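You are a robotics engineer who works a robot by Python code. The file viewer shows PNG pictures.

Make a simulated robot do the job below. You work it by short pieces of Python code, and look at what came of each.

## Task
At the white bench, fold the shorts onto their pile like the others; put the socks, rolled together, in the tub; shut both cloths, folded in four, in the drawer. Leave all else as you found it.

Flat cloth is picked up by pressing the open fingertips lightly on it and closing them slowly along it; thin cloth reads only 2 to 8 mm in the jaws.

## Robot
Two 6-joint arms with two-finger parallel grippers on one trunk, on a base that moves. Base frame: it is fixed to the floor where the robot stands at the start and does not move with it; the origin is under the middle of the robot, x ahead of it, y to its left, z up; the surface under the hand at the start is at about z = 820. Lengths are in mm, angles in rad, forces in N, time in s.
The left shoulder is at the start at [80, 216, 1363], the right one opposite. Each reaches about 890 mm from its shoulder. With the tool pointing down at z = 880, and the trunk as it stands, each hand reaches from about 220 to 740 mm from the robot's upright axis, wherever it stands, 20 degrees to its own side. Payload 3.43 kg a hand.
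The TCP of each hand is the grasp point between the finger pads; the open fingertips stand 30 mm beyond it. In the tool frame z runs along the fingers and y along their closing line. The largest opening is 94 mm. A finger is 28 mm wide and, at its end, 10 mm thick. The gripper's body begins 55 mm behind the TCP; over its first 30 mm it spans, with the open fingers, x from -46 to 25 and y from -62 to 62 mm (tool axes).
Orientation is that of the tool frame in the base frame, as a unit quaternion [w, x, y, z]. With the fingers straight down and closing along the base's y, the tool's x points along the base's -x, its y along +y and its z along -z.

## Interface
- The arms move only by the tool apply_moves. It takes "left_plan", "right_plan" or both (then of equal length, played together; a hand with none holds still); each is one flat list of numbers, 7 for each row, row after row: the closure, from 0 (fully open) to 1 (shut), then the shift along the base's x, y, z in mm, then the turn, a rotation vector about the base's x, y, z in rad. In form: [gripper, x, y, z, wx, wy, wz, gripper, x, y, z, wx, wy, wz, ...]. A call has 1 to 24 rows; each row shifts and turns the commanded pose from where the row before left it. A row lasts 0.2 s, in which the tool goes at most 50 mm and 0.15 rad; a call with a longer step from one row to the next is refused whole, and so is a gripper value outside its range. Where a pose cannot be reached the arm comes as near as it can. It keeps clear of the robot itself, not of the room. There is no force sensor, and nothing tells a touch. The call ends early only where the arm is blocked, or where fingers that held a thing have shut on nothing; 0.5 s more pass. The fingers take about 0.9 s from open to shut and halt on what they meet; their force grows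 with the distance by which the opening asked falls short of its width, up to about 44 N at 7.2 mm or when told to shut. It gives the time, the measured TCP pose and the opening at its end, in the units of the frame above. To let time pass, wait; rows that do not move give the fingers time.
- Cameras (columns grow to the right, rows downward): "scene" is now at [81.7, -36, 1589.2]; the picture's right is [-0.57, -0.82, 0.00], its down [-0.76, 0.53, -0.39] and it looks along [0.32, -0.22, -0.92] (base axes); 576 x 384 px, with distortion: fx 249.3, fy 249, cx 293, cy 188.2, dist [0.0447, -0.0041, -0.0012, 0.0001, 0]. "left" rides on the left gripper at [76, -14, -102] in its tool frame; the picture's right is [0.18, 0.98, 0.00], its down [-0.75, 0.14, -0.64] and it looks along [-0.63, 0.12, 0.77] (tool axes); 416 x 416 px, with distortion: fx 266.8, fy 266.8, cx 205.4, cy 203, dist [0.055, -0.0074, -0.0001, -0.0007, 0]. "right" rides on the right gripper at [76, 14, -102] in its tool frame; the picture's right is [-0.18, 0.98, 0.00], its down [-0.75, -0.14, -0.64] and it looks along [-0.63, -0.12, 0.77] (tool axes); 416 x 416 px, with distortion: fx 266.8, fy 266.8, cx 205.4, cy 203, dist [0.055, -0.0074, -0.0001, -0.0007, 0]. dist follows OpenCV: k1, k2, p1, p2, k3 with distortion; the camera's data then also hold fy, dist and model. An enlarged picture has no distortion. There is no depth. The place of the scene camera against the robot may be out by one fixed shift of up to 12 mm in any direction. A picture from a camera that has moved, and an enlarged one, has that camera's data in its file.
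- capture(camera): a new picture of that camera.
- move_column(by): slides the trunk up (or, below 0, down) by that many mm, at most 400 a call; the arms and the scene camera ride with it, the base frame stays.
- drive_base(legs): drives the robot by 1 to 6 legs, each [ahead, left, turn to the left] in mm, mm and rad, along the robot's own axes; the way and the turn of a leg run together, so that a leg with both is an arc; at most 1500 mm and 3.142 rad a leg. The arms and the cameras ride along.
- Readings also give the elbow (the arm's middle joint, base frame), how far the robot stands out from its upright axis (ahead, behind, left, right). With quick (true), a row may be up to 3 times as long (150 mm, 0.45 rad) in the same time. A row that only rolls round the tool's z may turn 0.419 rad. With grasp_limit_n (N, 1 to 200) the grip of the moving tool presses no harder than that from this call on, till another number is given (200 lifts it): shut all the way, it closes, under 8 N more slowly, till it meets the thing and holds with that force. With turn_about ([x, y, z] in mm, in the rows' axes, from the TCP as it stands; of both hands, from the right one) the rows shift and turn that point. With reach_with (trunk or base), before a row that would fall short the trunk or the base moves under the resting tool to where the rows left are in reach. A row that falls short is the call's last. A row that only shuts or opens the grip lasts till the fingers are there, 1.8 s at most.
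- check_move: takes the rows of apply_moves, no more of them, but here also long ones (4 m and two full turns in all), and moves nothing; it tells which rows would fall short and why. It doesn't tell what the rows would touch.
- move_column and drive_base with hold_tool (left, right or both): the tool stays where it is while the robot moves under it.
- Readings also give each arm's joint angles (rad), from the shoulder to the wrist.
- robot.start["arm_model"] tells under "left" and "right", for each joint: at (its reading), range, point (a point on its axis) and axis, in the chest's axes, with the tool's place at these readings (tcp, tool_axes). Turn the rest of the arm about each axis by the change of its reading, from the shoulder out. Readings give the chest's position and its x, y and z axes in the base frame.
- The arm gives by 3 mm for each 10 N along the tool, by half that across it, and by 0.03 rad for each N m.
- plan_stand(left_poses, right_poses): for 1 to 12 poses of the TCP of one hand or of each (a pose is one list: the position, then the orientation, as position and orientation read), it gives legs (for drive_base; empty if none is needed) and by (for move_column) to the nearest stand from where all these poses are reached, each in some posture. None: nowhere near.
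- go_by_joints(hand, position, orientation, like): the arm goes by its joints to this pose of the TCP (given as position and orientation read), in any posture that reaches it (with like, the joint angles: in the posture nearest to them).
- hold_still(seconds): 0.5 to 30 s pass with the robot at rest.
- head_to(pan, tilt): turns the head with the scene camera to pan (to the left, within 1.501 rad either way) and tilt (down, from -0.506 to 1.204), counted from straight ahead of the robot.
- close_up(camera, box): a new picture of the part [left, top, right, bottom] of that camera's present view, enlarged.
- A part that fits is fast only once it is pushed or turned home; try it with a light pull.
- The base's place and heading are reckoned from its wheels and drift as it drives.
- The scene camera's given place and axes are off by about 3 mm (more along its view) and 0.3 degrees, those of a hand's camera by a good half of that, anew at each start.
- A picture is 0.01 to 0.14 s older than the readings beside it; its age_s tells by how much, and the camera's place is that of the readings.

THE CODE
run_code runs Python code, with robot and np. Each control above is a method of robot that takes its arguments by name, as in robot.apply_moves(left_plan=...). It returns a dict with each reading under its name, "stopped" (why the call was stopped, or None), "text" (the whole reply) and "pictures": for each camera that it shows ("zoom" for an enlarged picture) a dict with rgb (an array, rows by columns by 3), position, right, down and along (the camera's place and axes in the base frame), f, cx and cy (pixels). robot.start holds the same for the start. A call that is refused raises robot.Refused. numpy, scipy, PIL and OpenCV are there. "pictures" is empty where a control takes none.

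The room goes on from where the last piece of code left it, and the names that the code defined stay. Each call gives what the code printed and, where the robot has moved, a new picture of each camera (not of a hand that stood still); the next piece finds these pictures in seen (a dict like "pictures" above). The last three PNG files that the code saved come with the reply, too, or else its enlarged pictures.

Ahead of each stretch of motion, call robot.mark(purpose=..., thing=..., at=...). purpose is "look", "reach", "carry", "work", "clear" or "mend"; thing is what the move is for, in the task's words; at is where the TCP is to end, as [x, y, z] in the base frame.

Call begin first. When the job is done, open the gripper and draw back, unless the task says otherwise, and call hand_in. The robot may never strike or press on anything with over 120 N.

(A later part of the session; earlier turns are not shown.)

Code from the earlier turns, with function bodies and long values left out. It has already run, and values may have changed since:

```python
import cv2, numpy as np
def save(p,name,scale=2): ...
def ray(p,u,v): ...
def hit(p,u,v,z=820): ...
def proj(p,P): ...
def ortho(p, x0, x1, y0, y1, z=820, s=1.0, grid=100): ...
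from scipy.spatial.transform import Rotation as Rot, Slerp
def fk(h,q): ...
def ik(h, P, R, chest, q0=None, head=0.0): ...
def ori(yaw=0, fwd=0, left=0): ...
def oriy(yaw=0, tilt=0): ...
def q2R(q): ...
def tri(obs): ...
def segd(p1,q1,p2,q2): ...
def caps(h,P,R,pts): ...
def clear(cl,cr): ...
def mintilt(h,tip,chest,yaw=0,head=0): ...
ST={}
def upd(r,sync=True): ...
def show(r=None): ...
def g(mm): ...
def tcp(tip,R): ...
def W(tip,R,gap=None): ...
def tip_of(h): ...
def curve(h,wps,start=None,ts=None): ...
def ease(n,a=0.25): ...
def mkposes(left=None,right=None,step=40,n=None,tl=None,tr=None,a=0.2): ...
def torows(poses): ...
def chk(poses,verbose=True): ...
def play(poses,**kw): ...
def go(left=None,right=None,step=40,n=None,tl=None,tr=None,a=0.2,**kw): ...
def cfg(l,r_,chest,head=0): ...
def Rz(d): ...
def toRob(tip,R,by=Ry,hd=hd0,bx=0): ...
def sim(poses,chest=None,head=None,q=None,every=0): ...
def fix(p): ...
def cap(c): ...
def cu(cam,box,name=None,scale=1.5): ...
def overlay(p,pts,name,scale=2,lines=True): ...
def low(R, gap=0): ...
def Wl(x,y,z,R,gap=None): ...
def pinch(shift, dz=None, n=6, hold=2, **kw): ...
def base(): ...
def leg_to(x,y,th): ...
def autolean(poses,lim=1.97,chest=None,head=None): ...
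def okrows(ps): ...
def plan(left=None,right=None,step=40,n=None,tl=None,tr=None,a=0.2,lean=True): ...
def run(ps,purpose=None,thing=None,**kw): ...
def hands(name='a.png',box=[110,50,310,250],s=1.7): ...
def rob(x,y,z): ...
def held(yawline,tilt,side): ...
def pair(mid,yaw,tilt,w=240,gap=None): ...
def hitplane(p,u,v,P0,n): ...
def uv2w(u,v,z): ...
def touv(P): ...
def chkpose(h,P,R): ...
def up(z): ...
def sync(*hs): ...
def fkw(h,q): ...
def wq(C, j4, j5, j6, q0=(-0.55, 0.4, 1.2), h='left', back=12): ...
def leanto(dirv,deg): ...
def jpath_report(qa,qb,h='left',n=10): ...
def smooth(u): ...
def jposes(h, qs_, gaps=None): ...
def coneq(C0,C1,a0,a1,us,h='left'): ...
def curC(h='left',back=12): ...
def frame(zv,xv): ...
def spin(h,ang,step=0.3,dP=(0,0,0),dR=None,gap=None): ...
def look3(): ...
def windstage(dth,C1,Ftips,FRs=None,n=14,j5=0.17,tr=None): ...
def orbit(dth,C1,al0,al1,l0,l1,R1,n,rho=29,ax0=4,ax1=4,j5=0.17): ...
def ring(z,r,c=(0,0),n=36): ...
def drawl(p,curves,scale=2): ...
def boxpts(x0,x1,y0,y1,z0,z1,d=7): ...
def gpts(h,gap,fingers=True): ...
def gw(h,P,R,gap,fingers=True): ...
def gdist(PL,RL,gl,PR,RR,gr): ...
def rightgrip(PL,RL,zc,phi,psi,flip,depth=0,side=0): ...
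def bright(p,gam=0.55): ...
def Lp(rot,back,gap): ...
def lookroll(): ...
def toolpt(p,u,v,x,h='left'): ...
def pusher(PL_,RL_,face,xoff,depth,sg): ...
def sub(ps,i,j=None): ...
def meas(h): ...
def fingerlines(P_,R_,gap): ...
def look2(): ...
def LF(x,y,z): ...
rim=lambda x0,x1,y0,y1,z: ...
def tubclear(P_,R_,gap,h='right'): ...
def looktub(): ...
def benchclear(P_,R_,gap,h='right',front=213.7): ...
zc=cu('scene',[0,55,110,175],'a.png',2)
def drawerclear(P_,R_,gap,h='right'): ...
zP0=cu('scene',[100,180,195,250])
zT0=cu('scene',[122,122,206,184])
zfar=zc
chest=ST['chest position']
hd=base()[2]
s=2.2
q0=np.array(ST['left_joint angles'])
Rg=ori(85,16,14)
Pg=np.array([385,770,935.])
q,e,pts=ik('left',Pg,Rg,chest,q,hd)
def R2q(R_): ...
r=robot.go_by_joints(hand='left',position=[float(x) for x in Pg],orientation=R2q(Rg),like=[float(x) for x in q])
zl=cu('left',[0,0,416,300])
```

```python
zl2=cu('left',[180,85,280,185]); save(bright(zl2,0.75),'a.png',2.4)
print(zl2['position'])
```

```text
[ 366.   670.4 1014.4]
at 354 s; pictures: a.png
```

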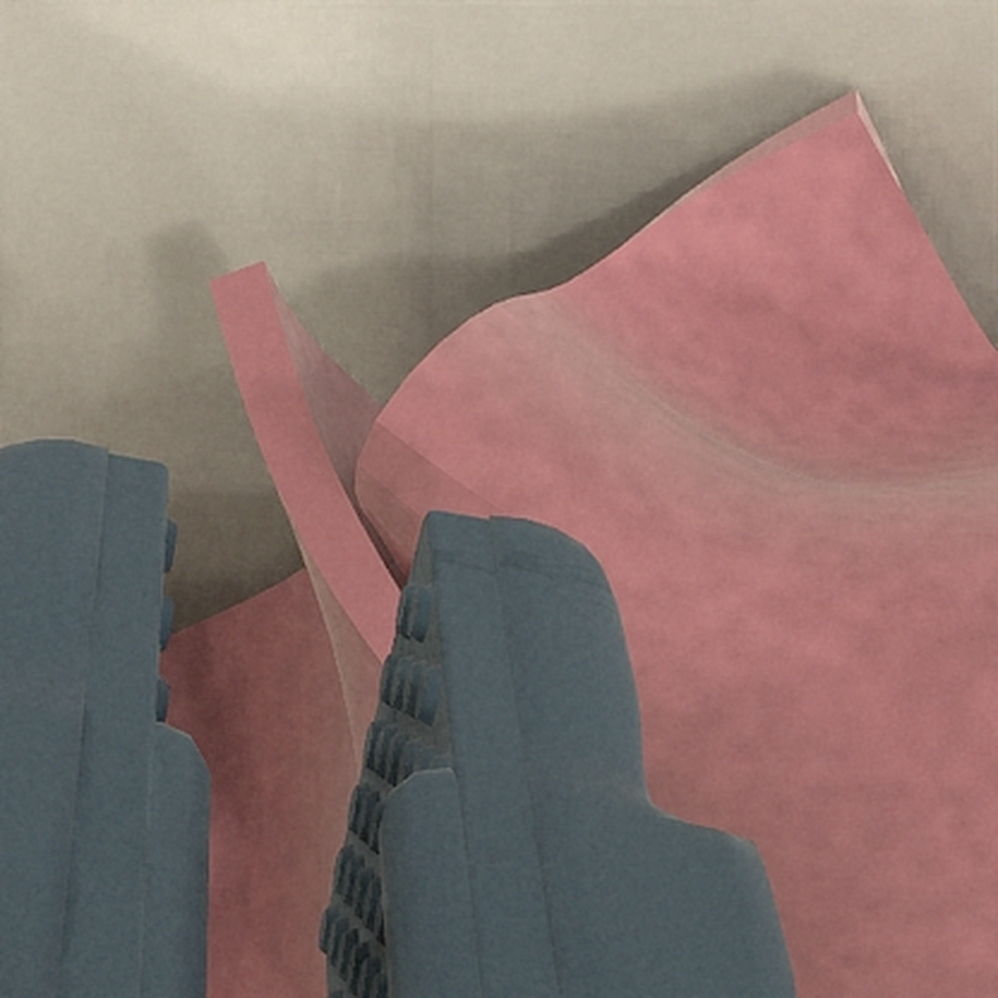

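```python
print('C',hit(zl2,857/2.4,108/2.4,824).round(1),'B',tri([(zl2,238/2.4,270/2.4),(zP0,975/2.2,326/2.2)]))
for nm,(u_,v_) in dict(e1=(700,195),e2=(990,345)).items(): print(nm,hit(zl2,u_/2.4,v_/2.4,824).round(1))
sync(); Rc=ori(86,4,16)
Cc=np.array([367.5,795,0])
ps=plan(left=[Wl(Cc[0]+2,Cc[1]-10,862,Rc,38),Wl(Cc[0],Cc[1],821.5,Rc,38)],step=26)
sim(ps,every=2); print(ps['left'][-1][0])
P_,R_,_=ps['left'][-1]
save(drawl(bright(zl2,0.75),fingerlines(P_,R_,38),2.4),'a.png',1)
save(drawl(bright(zP0,0.75),fingerlines(P_,R_,38),2.2),'b.png',1)
print(gw('left',P_,R_,38)[:,2].min())
```

```text
C [369.9 783.  824. ] B (array([409.18467543, 790.01199585, 848.55296845]), [1.9154839055743, 1.9154839055743835])
e1 [380. 793. 824.]
e2 [354.9 800.2 824. ]
0 [0.0, 0.0] 311 [ 0.24 -0.09  2.33 -0.2  -1.93  1.16] [-0.    0.05  2.3   0.02 -1.91 -0.  ]
2 [0.0, 0.0] 311 [ 0.23 -0.1   2.25 -0.26 -1.94  1.16] [-0.    0.05  2.3   0.02 -1.91 -0.  ]
4 [0.0, 0.0] 311 [ 0.25 -0.11  2.13 -0.27 -1.87  1.16] [-0.    0.05  2.3   0.02 -1.91 -0.  ]
5 [0.0, 0.0] 311 [ 0.26 -0.12  2.11 -0.26 -1.84  1.16] [-0.    0.05  2.3   0.02 -1.91 -0.  ]
rows 6 worst ik err 0 min clearance 311 lowest elbow 957
[365.43440749 786.73762997 854.42670797]
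820.3126343766609
at 354 s; pictures: a.png, b.png
```

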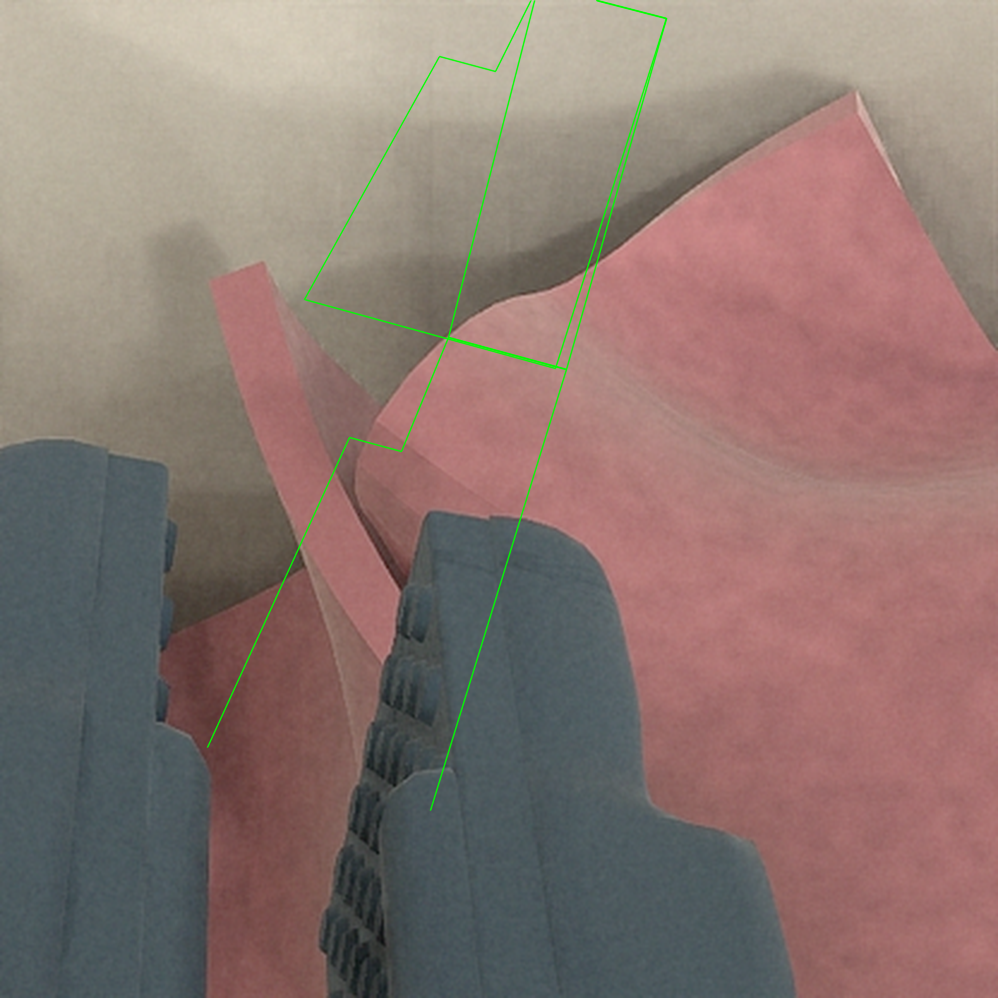

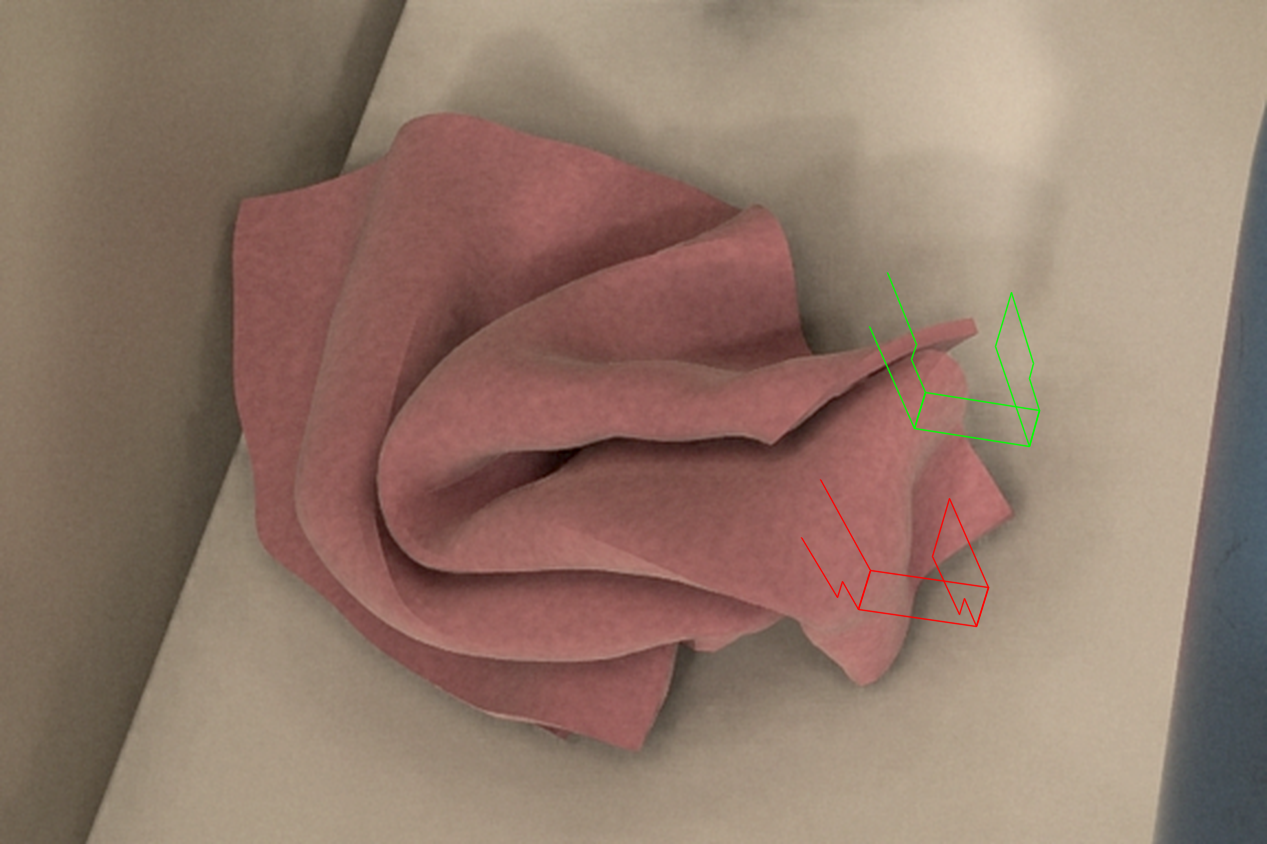

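```python
Cc=np.array([369.5,797,0])
ps=plan(left=[Wl(Cc[0]+2,Cc[1]-12,858,Rc,38),Wl(Cc[0],Cc[1],821.8,Rc,38)],step=24)
P_=ps['left'][-1][0]
ps['left']+=[(P_+up(-0.25*i),Rc,g(38*(1-i/6))) for i in range(1,7)]+[(P_+up(-1.5),Rc,1.0)]*2
try: run(ps,'reach','pink cloth, a corner')
except RuntimeError as e: print(e)
zl=cu('left',[100,40,320,260]); save(bright(zl,0.75),'a.png',2)
```

```text
rows 14 worst ik err 0 min clearance 311 lowest elbow 957
check: 14 rows; every row is in reach
t 363.2 stopped None base [-21.3, 443.8, -0.006] chest z 1320.9
  left [367.4 788.9 855.3] tip [369.5 797.1 826.5] err [-0.   0.2  2.1] rot err 0.003 gap 8.4 q [ 0.26 -0.11  0.    2.1  -0.26 -1.84  1.16]
  right [452.4 226.  972.8] tip [465.3 226.4 945.7] err [-0.4 -0.4  0.1] rot err 0.003 gap 59.4 q [ 0.    0.04  0.    2.31  0.02 -1.91 -0.  ]
at 363 s; pictures: scene, left, a.png
```

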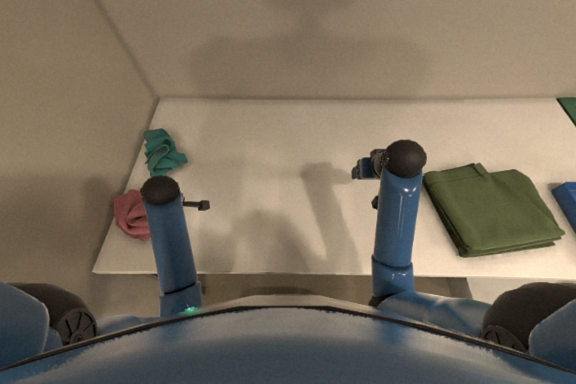

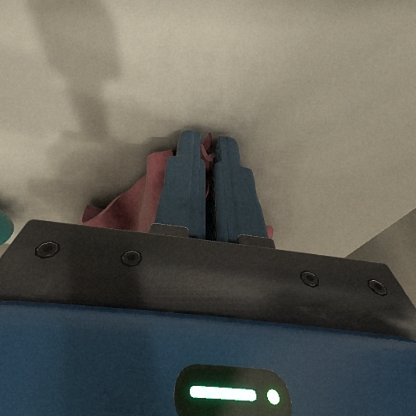

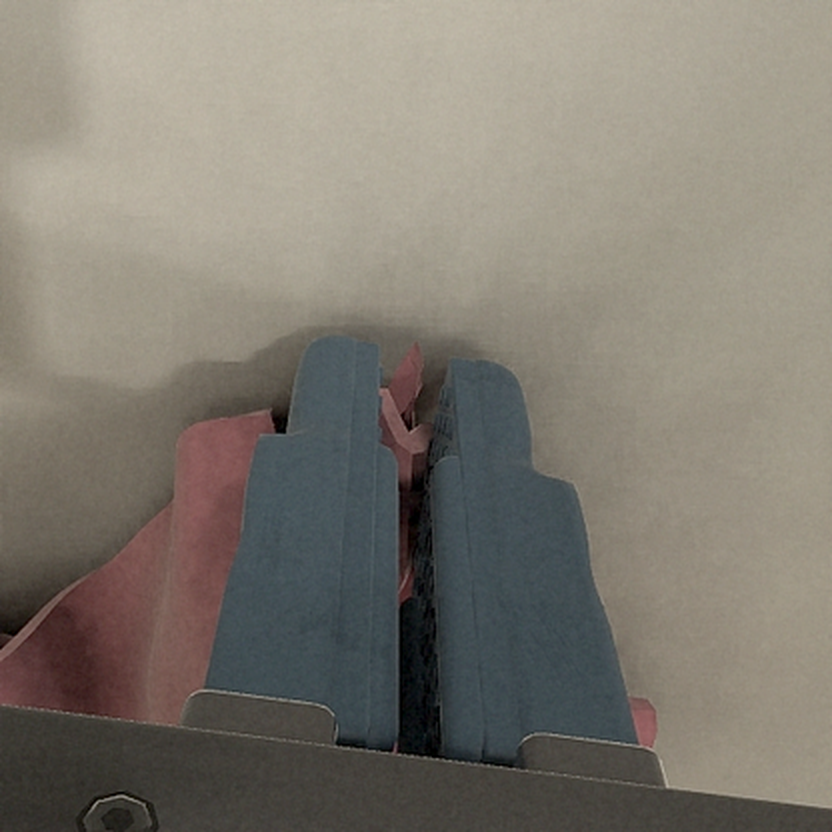

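```python
wps=[(np.array([372,775,900]),ori(80,10,14),None),(np.array([405,720,1010]),ori(35,36,4),None),(np.array([465,640,1140]),ori(-30,56,0),None),(np.array([520,560,1235]),ori(-90,64,0),None)]
ps=plan(left=wps,step=46)
sim(ps,every=4)
try: run(ps,'work','pink cloth: lift it by a corner so it falls open')
except RuntimeError as e: print(e)
p=cap('scene'); save(p,'a.png',2)
```

```text
0 [0.0, 0.0] 311 [ 0.26 -0.11  2.11 -0.26 -1.84  1.15] [-0.    0.05  2.3   0.02 -1.91 -0.  ]
4 [0.0, 0.0] 311 [ 0.22 -0.12  2.34 -0.18 -1.9   0.94] [-0.    0.05  2.3   0.02 -1.91 -0.  ]
8 [0.0, 0.0] 311 [ 0.22 -0.12  2.53  0.01 -1.82  0.52] [-0.    0.05  2.3   0.02 -1.91 -0.  ]
10 [5.2, 0.0] 311 [ 0.16 -0.07  2.57  0.02 -1.82  0.31] [-0.    0.05  2.3   0.02 -1.91 -0.  ]
11 [11.3, 0.0] 311 [ 0.11 -0.03  2.57 -0.02 -1.82  0.2 ] [-0.    0.05  2.3   0.02 -1.91 -0.  ]
12 [16.0, 0.0] 309 [ 0.06  0.01  2.57 -0.05 -1.83  0.09] [-0.    0.05  2.3   0.02 -1.91 -0.  ]
13 [19.5, 0.0] 300 [ 0.02  0.06  2.57 -0.08 -1.83 -0.02] [-0.    0.05  2.3   0.02 -1.91 -0.  ]
14 [21.8, 0.0] 293 [-0.01  0.1   2.57 -0.09 -1.84 -0.14] [-0.    0.05  2.3   0.02 -1.91 -0.  ]
15 [23.0, 0.0] 288 [-0.04  0.14  2.57 -0.1  -1.84 -0.27] [-0.    0.05  2.3   0.02 -1.91 -0.  ]
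16 [23.1, 0.0] 284 [-0.06  0.17  2.57 -0.09 -1.84 -0.39] [-0.    0.05  2.3   0.02 -1.91 -0.  ]
17 [21.9, 0.0] 280 [-0.07  0.21  2.57 -0.08 -1.84 -0.52] [-0.    0.05  2.3   0.02 -1.91 -0.  ]
18 [17.9, 0.0] 274 [-0.13  0.26  2.57 -0.14 -1.86 -0.65] [-0.    0.05  2.3   0.02 -1.91 -0.  ]
19 [13.0, 0.0] 270 [-0.17  0.3   2.57 -0.18 -1.88 -0.79] [-0.    0.05  2.3   0.02 -1.91 -0.  ]
20 [7.4, 0.0] 267 [-0.21  0.33  2.57 -0.22 -1.88 -0.93] [-0.    0.05  2.3   0.02 -1.91 -0.  ]
21 [1.4, 0.0] 265 [-0.24  0.36  2.57 -0.25 -1.88 -1.07] [-0.    0.05  2.3   0.02 -1.91 -0.  ]
24 [0.0, 0.0] 262 [-0.31  0.46  2.51 -0.3  -1.87 -1.4 ] [-0.    0.05  2.3   0.02 -1.91 -0.  ]
27 [0.0, 0.0] 261 [-0.33  0.49  2.49 -0.31 -1.87 -1.51] [-0.    0.05  2.3   0.02 -1.91 -0.  ]
rows 28 worst ik err 23.1 min clearance 261 lowest elbow 957
10 [5.2, 0.0] 311 [ 0.16 -0.07  2.57  0.02 -1.82  0.31] [-0.    0.05  2.3   0.02 -1.91 -0.  ]
11 [11.3, 0.0] 311 [ 0.11 -0.03  2.57 -0.02 -1.82  0.2 ] [-0.    0.05  2.3   0.02 -1.91 -0.  ]
12 [16.0, 0.0] 309 [ 0.06  0.01  2.57 -0.05 -1.83  0.09] [-0.    0.05  2.3   0.02 -1.91 -0.  ]
13 [19.5, 0.0] 300 [ 0.02  0.06  2.57 -0.08 -1.83 -0.02] [-0.    0.05  2.3   0.02 -1.91 -0.  ]
14 [21.8, 0.0] 293 [-0.01  0.1   2.57 -0.09 -1.84 -0.14] [-0.    0.05  2.3   0.02 -1.91 -0.  ]
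15 [23.0, 0.0] 288 [-0.04  0.14  2.57 -0.1  -1.84 -0.27] [-0.    0.05  2.3   0.02 -1.91 -0.  ]
16 [23.1, 0.0] 284 [-0.06  0.17  2.57 -0.09 -1.84 -0.39] [-0.    0.05  2.3   0.02 -1.91 -0.  ]
17 [21.9, 0.0] 280 [-0.07  0.21  2.57 -0.08 -1.84 -0.52] [-0.    0.05  2.3   0.02 -1.91 -0.  ]
18 [17.9, 0.0] 274 [-0.13  0.26  2.57 -0.14 -1.86 -0.65] [-0.    0.05  2.3   0.02 -1.91 -0.  ]
19 [13.0, 0.0] 270 [-0.17  0.3   2.57 -0.18 -1.88 -0.79] [-0.    0.05  2.3   0.02 -1.91 -0.  ]
20 [7.4, 0.0] 267 [-0.21  0.33  2.57 -0.22 -1.88 -0.93] [-0.    0.05  2.3   0.02 -1.91 -0.  ]
21 [1.4, 0.0] 265 [-0.24  0.36  2.57 -0.25 -1.88 -1.07] [-0.    0.05  2.3   0.02 -1.91 -0.  ]
rows 28 worst ik err 23.1 min clearance 261 lowest elbow 957
check: 28 rows; left hand would fall short: row 6, 7, 8, 9, 10, 11, 12, 13 (row 6: joint 3 at its end (1 is at the shoulder); short by 36.0 mm and 0.244 rad; another posture of the arm reaches the last pose; with reach_with the robot looks for a place from which the rows are in reach)
not in reach; nothing moved
at 363 s; pictures: scene, a.png
```

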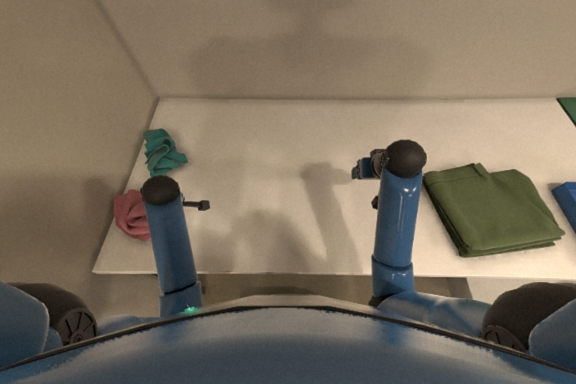

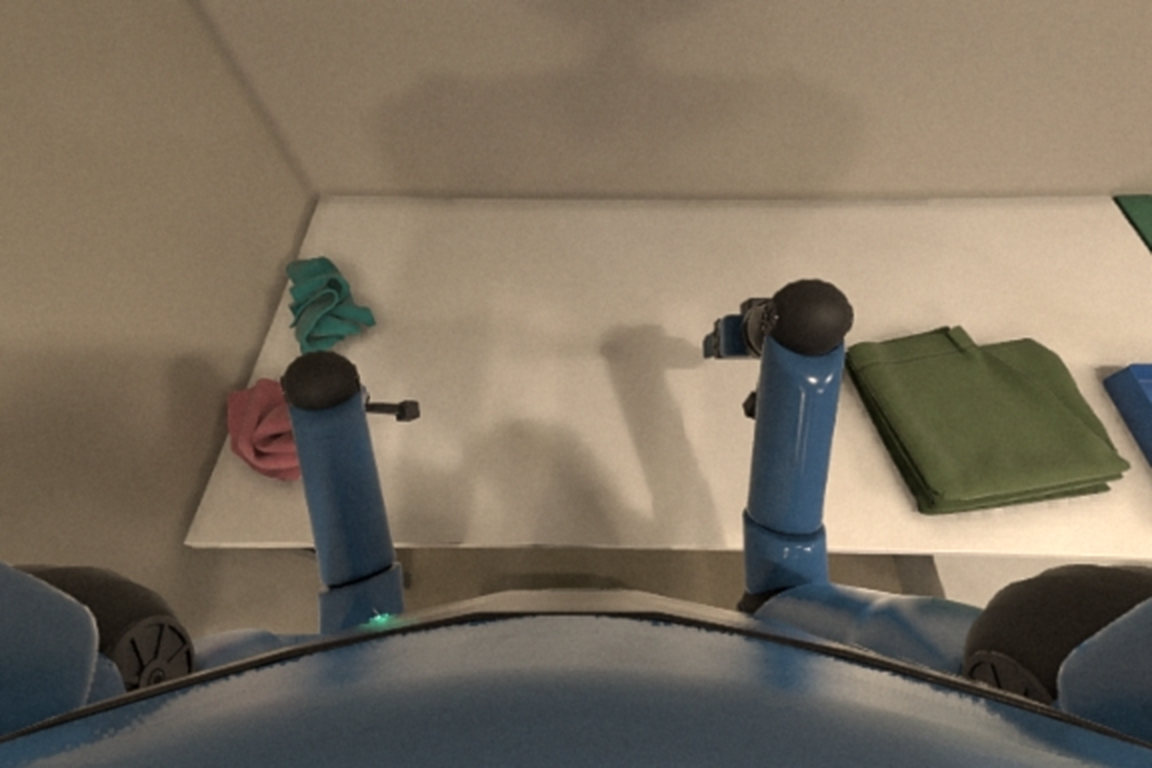

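```python
wps=[(np.array([378,772,900]),ori(80,10,14),None),(np.array([440,700,1005]),ori(35,32,4),None),(np.array([520,620,1135]),ori(-30,48,0),None),(np.array([570,550,1235]),ori(-90,60,0),None)]
ps=plan(left=wps,step=46)
sim(ps,every=6)
try: run(ps,'work','pink cloth: lift it by a corner so it falls open')
except RuntimeError as e: print(e)
p=cap('scene'); save(p,'a.png',2)
```

```text
0 [0.0, 0.0] 311 [ 0.26 -0.11  2.11 -0.26 -1.84  1.15] [-0.    0.05  2.3   0.02 -1.91 -0.  ]
6 [0.0, 0.0] 311 [ 0.14 -0.05  2.38 -0.14 -1.91  0.78] [-0.    0.05  2.3   0.02 -1.91 -0.  ]
12 [0.0, 0.0] 285 [-0.02  0.14  2.45 -0.1  -1.91  0.12] [-0.    0.05  2.3   0.02 -1.91 -0.  ]
18 [0.0, 0.0] 258 [-0.16  0.39  2.4  -0.15 -1.92 -0.65] [-0.    0.05  2.3   0.02 -1.91 -0.  ]
24 [0.0, 0.0] 260 [-0.29  0.56  2.31 -0.28 -1.86 -1.38] [-0.    0.05  2.3   0.02 -1.91 -0.  ]
27 [0.0, 0.0] 254 [-0.3   0.59  2.3  -0.28 -1.85 -1.49] [-0.    0.05  2.3   0.02 -1.91 -0.  ]
rows 28 worst ik err 0 min clearance 254 lowest elbow 957
rows 28 worst ik err 0 min clearance 254 lowest elbow 957
check: 28 rows; every row is in reach
t 369.8 stopped None base [-21.3, 443.8, -0.006] chest z 1320.9
  left [ 570.8  550.  1234.8] tip [ 596.7  550.  1219.6] err [ 0.8  0.  -0.2] rot err 0.007 gap 7.1 q [-0.3   0.59  0.    2.3  -0.28 -1.86 -1.49]
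  right [452.9 226.3 972.6] tip [465.8 226.7 945.5] err [ 0.1 -0.1 -0.1] rot err 0.0 gap 59.4 q [ 0.    0.04  0.    2.31  0.02 -1.91 -0.  ]
at 370 s; pictures: scene, left, a.png
```

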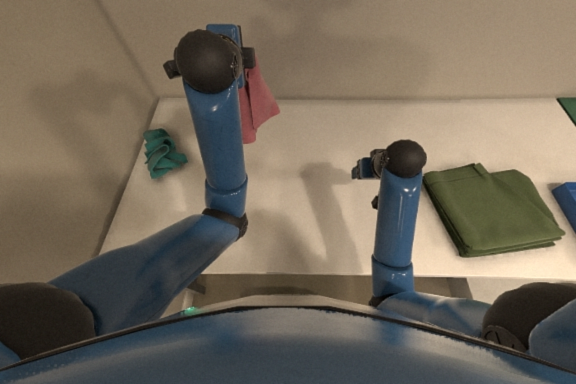

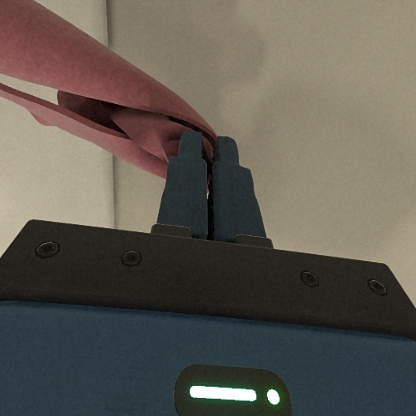

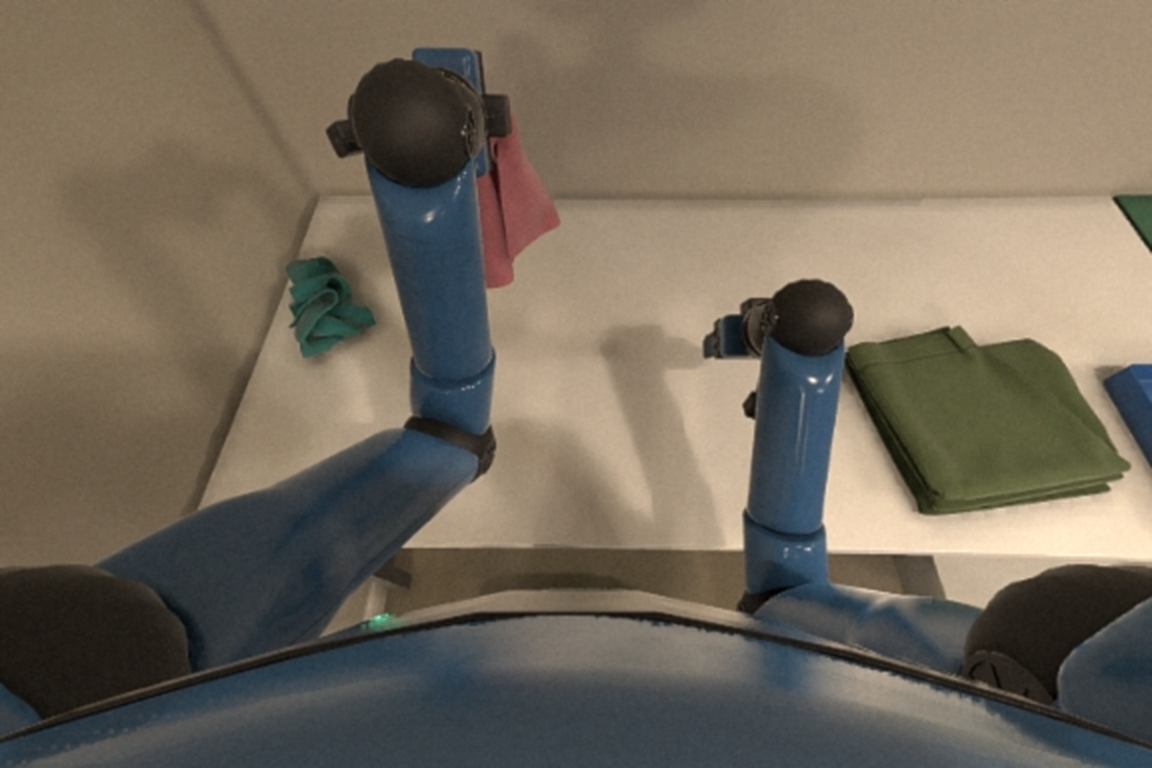

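```python
zs=cu('scene',[205,45,325,155]); save(bright(zs,0.75),'a.png',2.2)
zl=cu('left',[0,0,230,200]); save(bright(zl,0.7),'b.png',2.2)
zr=cap('right'); save(bright(zr,0.7),'c.png',1.5)
```

```text
at 374 s; pictures: a.png, b.png, c.png
```

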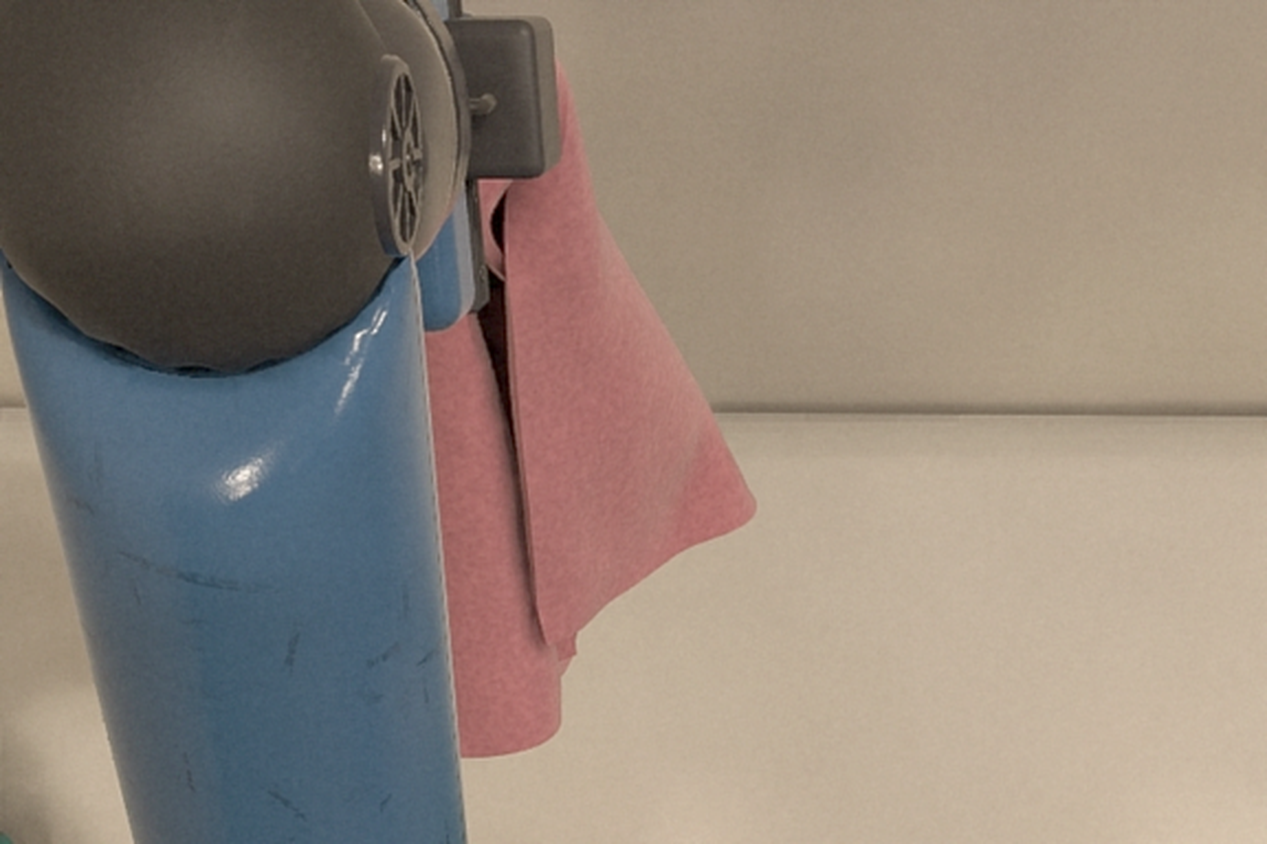

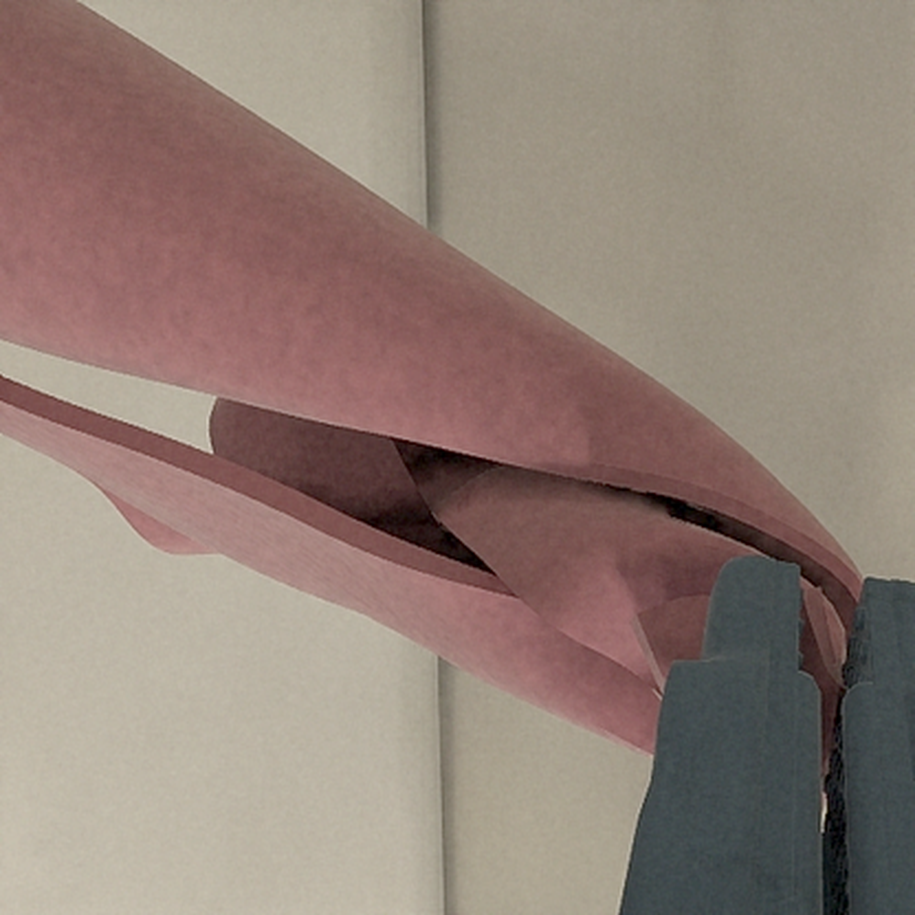

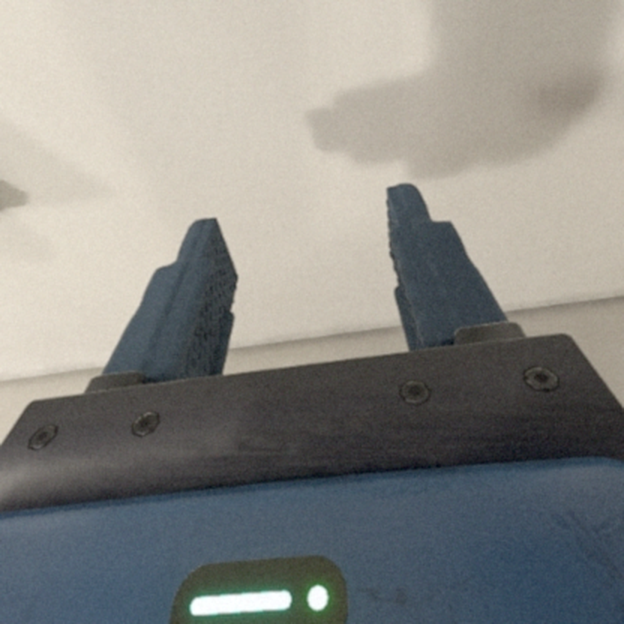

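```python
def dense(pts,n=20):
    pts=np.array(pts,float); return np.concatenate([np.linspace(pts[i],pts[i+1],n) for i in range(len(pts)-1)])
def curvetri(pa,A,pb,B):
    B=dense(B); out=[]
    for u_,v_ in A:
        best=min((tri([(pa,u_,v_),(pb,ub,vb)]) for ub,vb in B),key=lambda t:t[1][0]); out.append(best)
    return out
s=2.2
print('fold',tri([(zs,756/s,510/s),(zl,168/s,553/s)]))
E_s=np.array([(505,200),(507,280),(512,380),(520,470),(530,560),(548,645)])/s
E_l=np.array([(515,590),(400,555),(300,510),(200,462),(100,425),(0,388)])/s
for t in curvetri(zl,E_l,zs,E_s): print(t[0].round(),np.round(t[1][0],1))
grip=tip_of('left')
for z_ in(1000,975,950,925,900): P_=hit(zs,548/s,645/s,z_); print(z_,P_.round(),np.linalg.norm(P_-grip).round(),hit(zs,500/s,757/s,z_-80).round())
```

```text
fold (array([ 639.6950687 ,  468.39249271, 1010.42917408]), [3.0540255897491657, 3.054025589749457])
[ 599.  537. 1162.] 0.2
[ 592.  538. 1145.] 0.1
[ 589.  540. 1126.] 0.1
[ 586.  541. 1107.] 0.2
[ 582.  542. 1087.] 0.3
[ 578.  542. 1068.] 0.2
1000 [ 584.  544. 1000.] 220.0 [597. 576. 920.]
975 [608. 550. 975.] 245.0 [618. 582. 895.]
950 [631. 555. 950.] 272.0 [639. 587. 870.]
925 [654. 560. 925.] 301.0 [660. 593. 845.]
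900 [678. 565. 900.] 331.0 [681. 599. 820.]
at 374 s; pictures: none, as the robot has not moved
```

```python
sync()
def hframe(az,tilt,camdown=True):
    zv=np.array([np.cos(np.radians(az))*np.cos(np.radians(tilt)),np.sin(np.radians(az))*np.cos(np.radians(tilt)),-np.sin(np.radians(tilt))])
    return frame(zv,[0,0,-1 if camdown else 1])
RLs=ori(8,44,0); RRp=hframe(48,15)
wl=W([610,520,1170],RLs); wr=W([545,420,972],RRp,50)
cfg(wl,wr,chest,hd)
ps=plan(left=[W([603,538,1200],ori(-40,52,0)),wl],right=[W([505,300,960],hframe(25,45),55),wr],step=46)
sim(ps,every=3); chk(ps)
print([round(gw('right',p_[0],p_[1],55)[:,2].min()) for p_ in ps['right']])
```

```text
left 0.0 [-0.34  0.67  2.09 -0.26 -2.    0.28] right 0.0 [-0.08 -0.04  1.97  0.94 -0.97 -0.9 ] clear 152
left final pose leaned by 3.0
0 [0.0, 0.0] 252 [-0.3   0.59  2.29 -0.28 -1.86 -1.47] [-0.    0.04  2.31  0.03 -1.9  -0.01]
3 [0.0, 0.0] 230 [-0.31  0.61  2.26 -0.3  -1.89 -1.16] [-0.01  0.01  2.31  0.12 -1.74 -0.12]
6 [0.0, 0.0] 205 [-0.32  0.63  2.22 -0.28 -1.93 -0.75] [-0.02 -0.03  2.29  0.27 -1.53 -0.3 ]
9 [0.0, 0.0] 182 [-0.33  0.65  2.17 -0.29 -1.97 -0.34] [-0.02 -0.07  2.2   0.5  -1.28 -0.48]
12 [0.0, 0.0] 164 [-0.33  0.65  2.13 -0.27 -1.97  0.09] [-0.06 -0.06  2.05  0.78 -1.05 -0.74]
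15 [0.0, 0.0] 158 [-0.33  0.63  2.12 -0.25 -1.95  0.29] [-0.08 -0.04  1.96  0.94 -0.97 -0.9 ]
rows 16 worst ik err 0 min clearance 158 lowest elbow 957
check: 16 rows; every row is in reach
[939, 940, 942, 943, 945, 947, 949, 951, 951, 947, 936, 926, 917, 909, 905, 903]
at 374 s; pictures: scene
```

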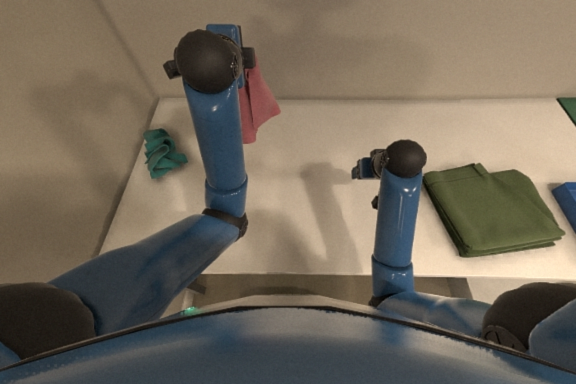

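```python
robot.mark(purpose='reach',thing='pink cloth, the next corner',at=[600,480,960])
try: play(ps); show()
except RuntimeError as e: print(e)
zs=cu('scene',[215,65,345,185]); save(bright(zs,0.75),'a.png',2.2)
zr=cu('right',[0,0,416,416]); save(bright(zr,0.7),'b.png',2.2)
```

```text
t 377.9 stopped None base [-21.3, 443.8, -0.006] chest z 1320.9
  left [ 588.  520. 1191.] tip [ 609.7  519.7 1170.3] err [-0.1 -0.4  0.5] rot err 0.009 gap 6.5 q [-0.34  0.64  0.    2.11 -0.25 -1.96  0.29]
  right [525.5 399.4 979.2] tip [544.9 420.9 971.4] err [-0.1  0.9 -0.6] rot err 0.006 gap 50.4 q [-0.09 -0.04  0.    1.96  0.94 -0.96 -0.89]
at 379 s; pictures: scene, right, left, a.png, b.png
```

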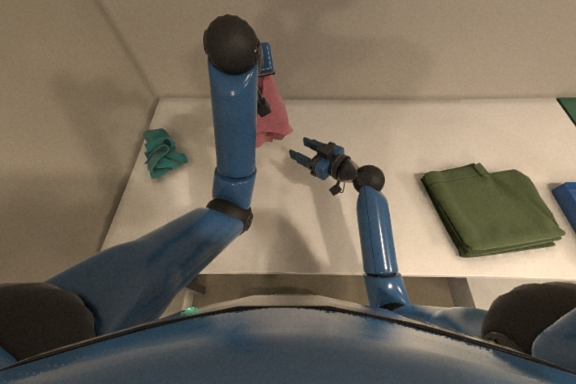

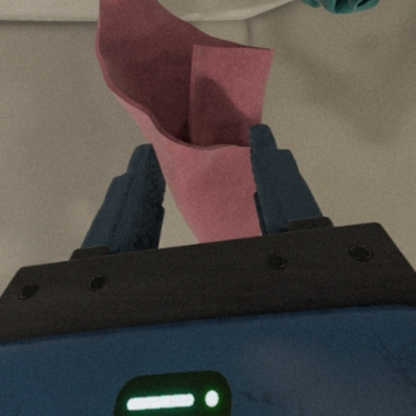

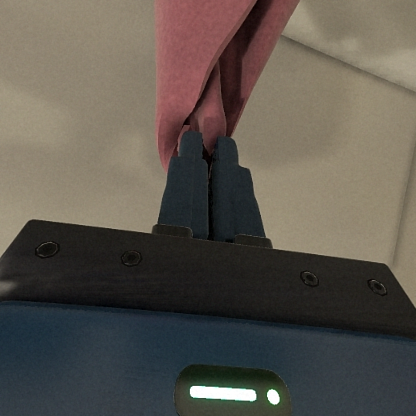

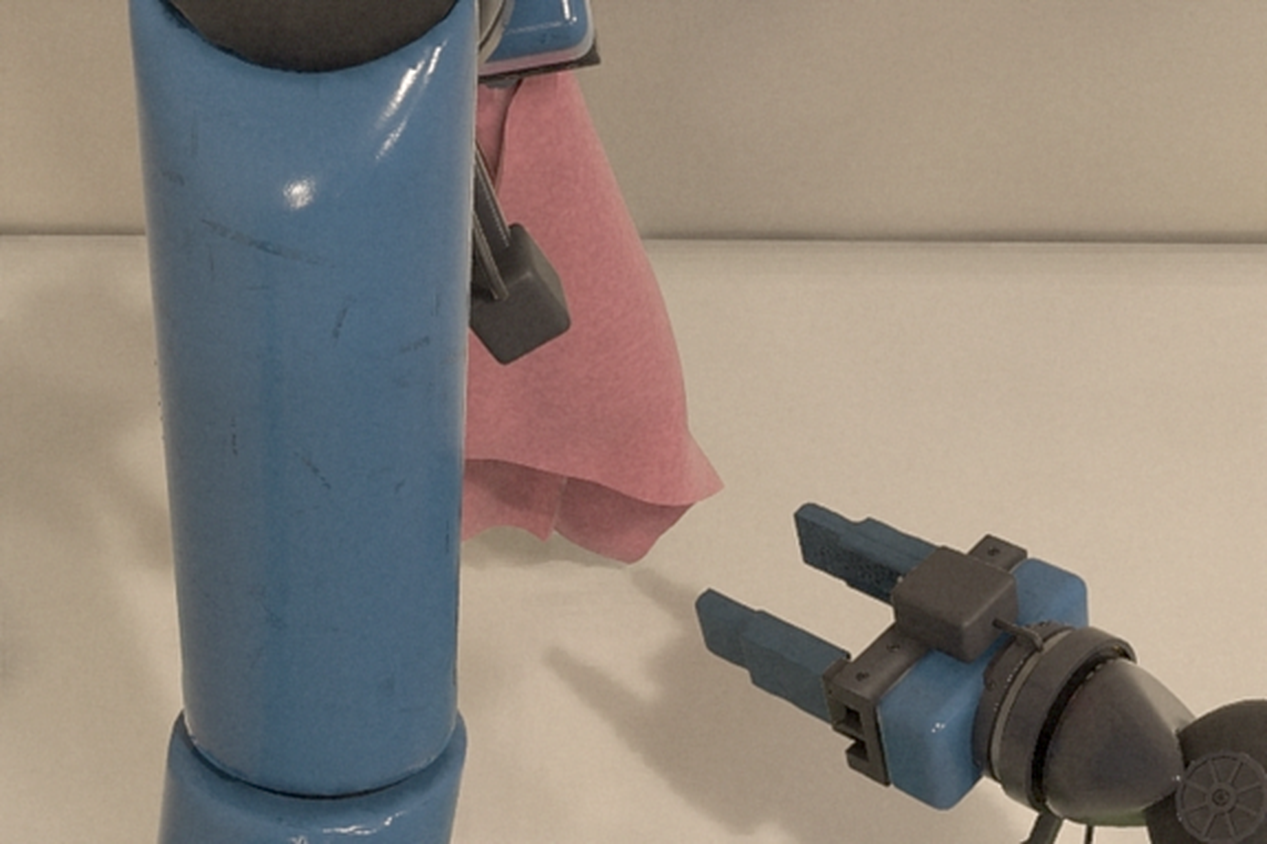

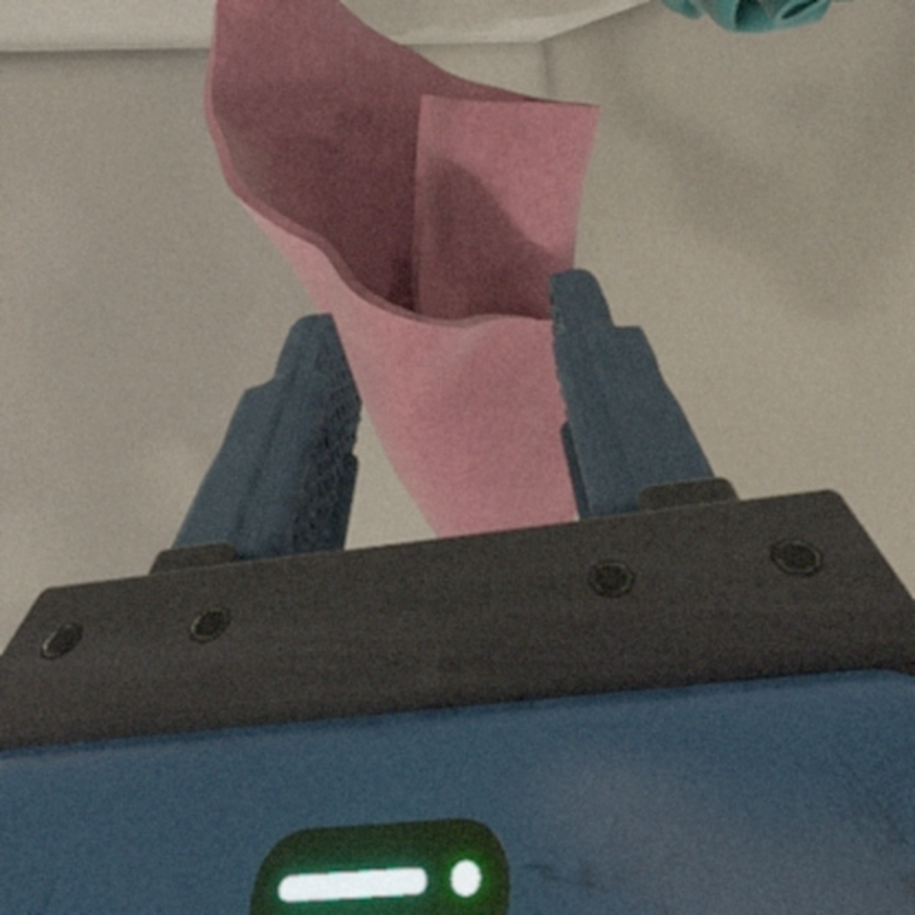

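```python
sync()
RL2=Rz(100)@ori(-90,55,0)
wl=W([590,600,1185],RL2); wr=W([520,490,975],hframe(48,12),64)
cfg(wl,wr,chest,hd)
ps=plan(left=[W([605,565,1180],Rz(50)@ori(-41,48,0)),wl],right=[wr],step=46)
sim(ps,every=3)
try: run(ps,'reach','pink cloth, the next corner')
except RuntimeError as e: print(e)
zs=cu('scene',[185,65,335,195]); save(bright(zs,0.75),'a.png',2.2)
zr=cu('right',[0,0,416,416]); save(bright(zr,0.7),'b.png',2.2)
```

```text
left 81.6 [-0.44  0.85  1.38 -1.38 -2.01 -0.39] right 0.0 [-0.3  -0.08  1.98  0.82 -0.76 -0.79] clear 65
left final pose leaned by 49.5
0 [0.0, 0.0] 159 [-0.34  0.62  2.13 -0.27 -1.92  0.29] [-0.09 -0.04  1.96  0.94 -0.96 -0.89]
3 [0.0, 0.0] 132 [-0.42  0.63  2.08 -0.6  -1.91  0.2 ] [-0.14 -0.05  1.97  0.91 -0.91 -0.87]
6 [0.0, 0.0] 100 [-0.47  0.69  1.94 -0.9  -1.96  0.14] [-0.2  -0.06  1.97  0.88 -0.85 -0.84]
9 [0.0, 0.0] 84 [-0.43  0.69  1.98 -0.89 -2.    0.29] [-0.27 -0.07  1.98  0.85 -0.79 -0.81]
10 [16.8, 0.0] 77 [-0.43  0.71  1.92 -0.94 -2.01  0.25] [-0.29 -0.08  1.98  0.83 -0.77 -0.8 ]
11 [27.6, 0.0] 72 [-0.43  0.72  1.88 -0.98 -2.01  0.22] [-0.3  -0.08  1.98  0.83 -0.76 -0.79]
12 [31.1, 0.0] 71 [-0.43  0.73  1.87 -0.99 -2.01  0.21] [-0.3  -0.08  1.98  0.82 -0.76 -0.79]
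rows 13 worst ik err 31.1 min clearance 71 lowest elbow 957
10 [16.8, 0.0] 77 [-0.43  0.71  1.92 -0.94 -2.01  0.25] [-0.29 -0.08  1.98  0.83 -0.77 -0.8 ]
11 [27.6, 0.0] 72 [-0.43  0.72  1.88 -0.98 -2.01  0.22] [-0.3  -0.08  1.98  0.83 -0.76 -0.79]
12 [31.1, 0.0] 71 [-0.43  0.73  1.87 -0.99 -2.01  0.21] [-0.3  -0.08  1.98  0.82 -0.76 -0.79]
rows 13 worst ik err 31.1 min clearance 71 lowest elbow 957
check: 13 rows; left hand would fall short: row 11, 12 (row 11: joint 5 at its end (1 is at the shoulder); short by 4.0 mm and 0.105 rad; the last pose is in reach with the trunk moved by 150.0 mm; with reach_with the robot looks for a place from which the rows are in reach)
not in reach; nothing moved
at 382 s; pictures: scene, a.png, b.png
```

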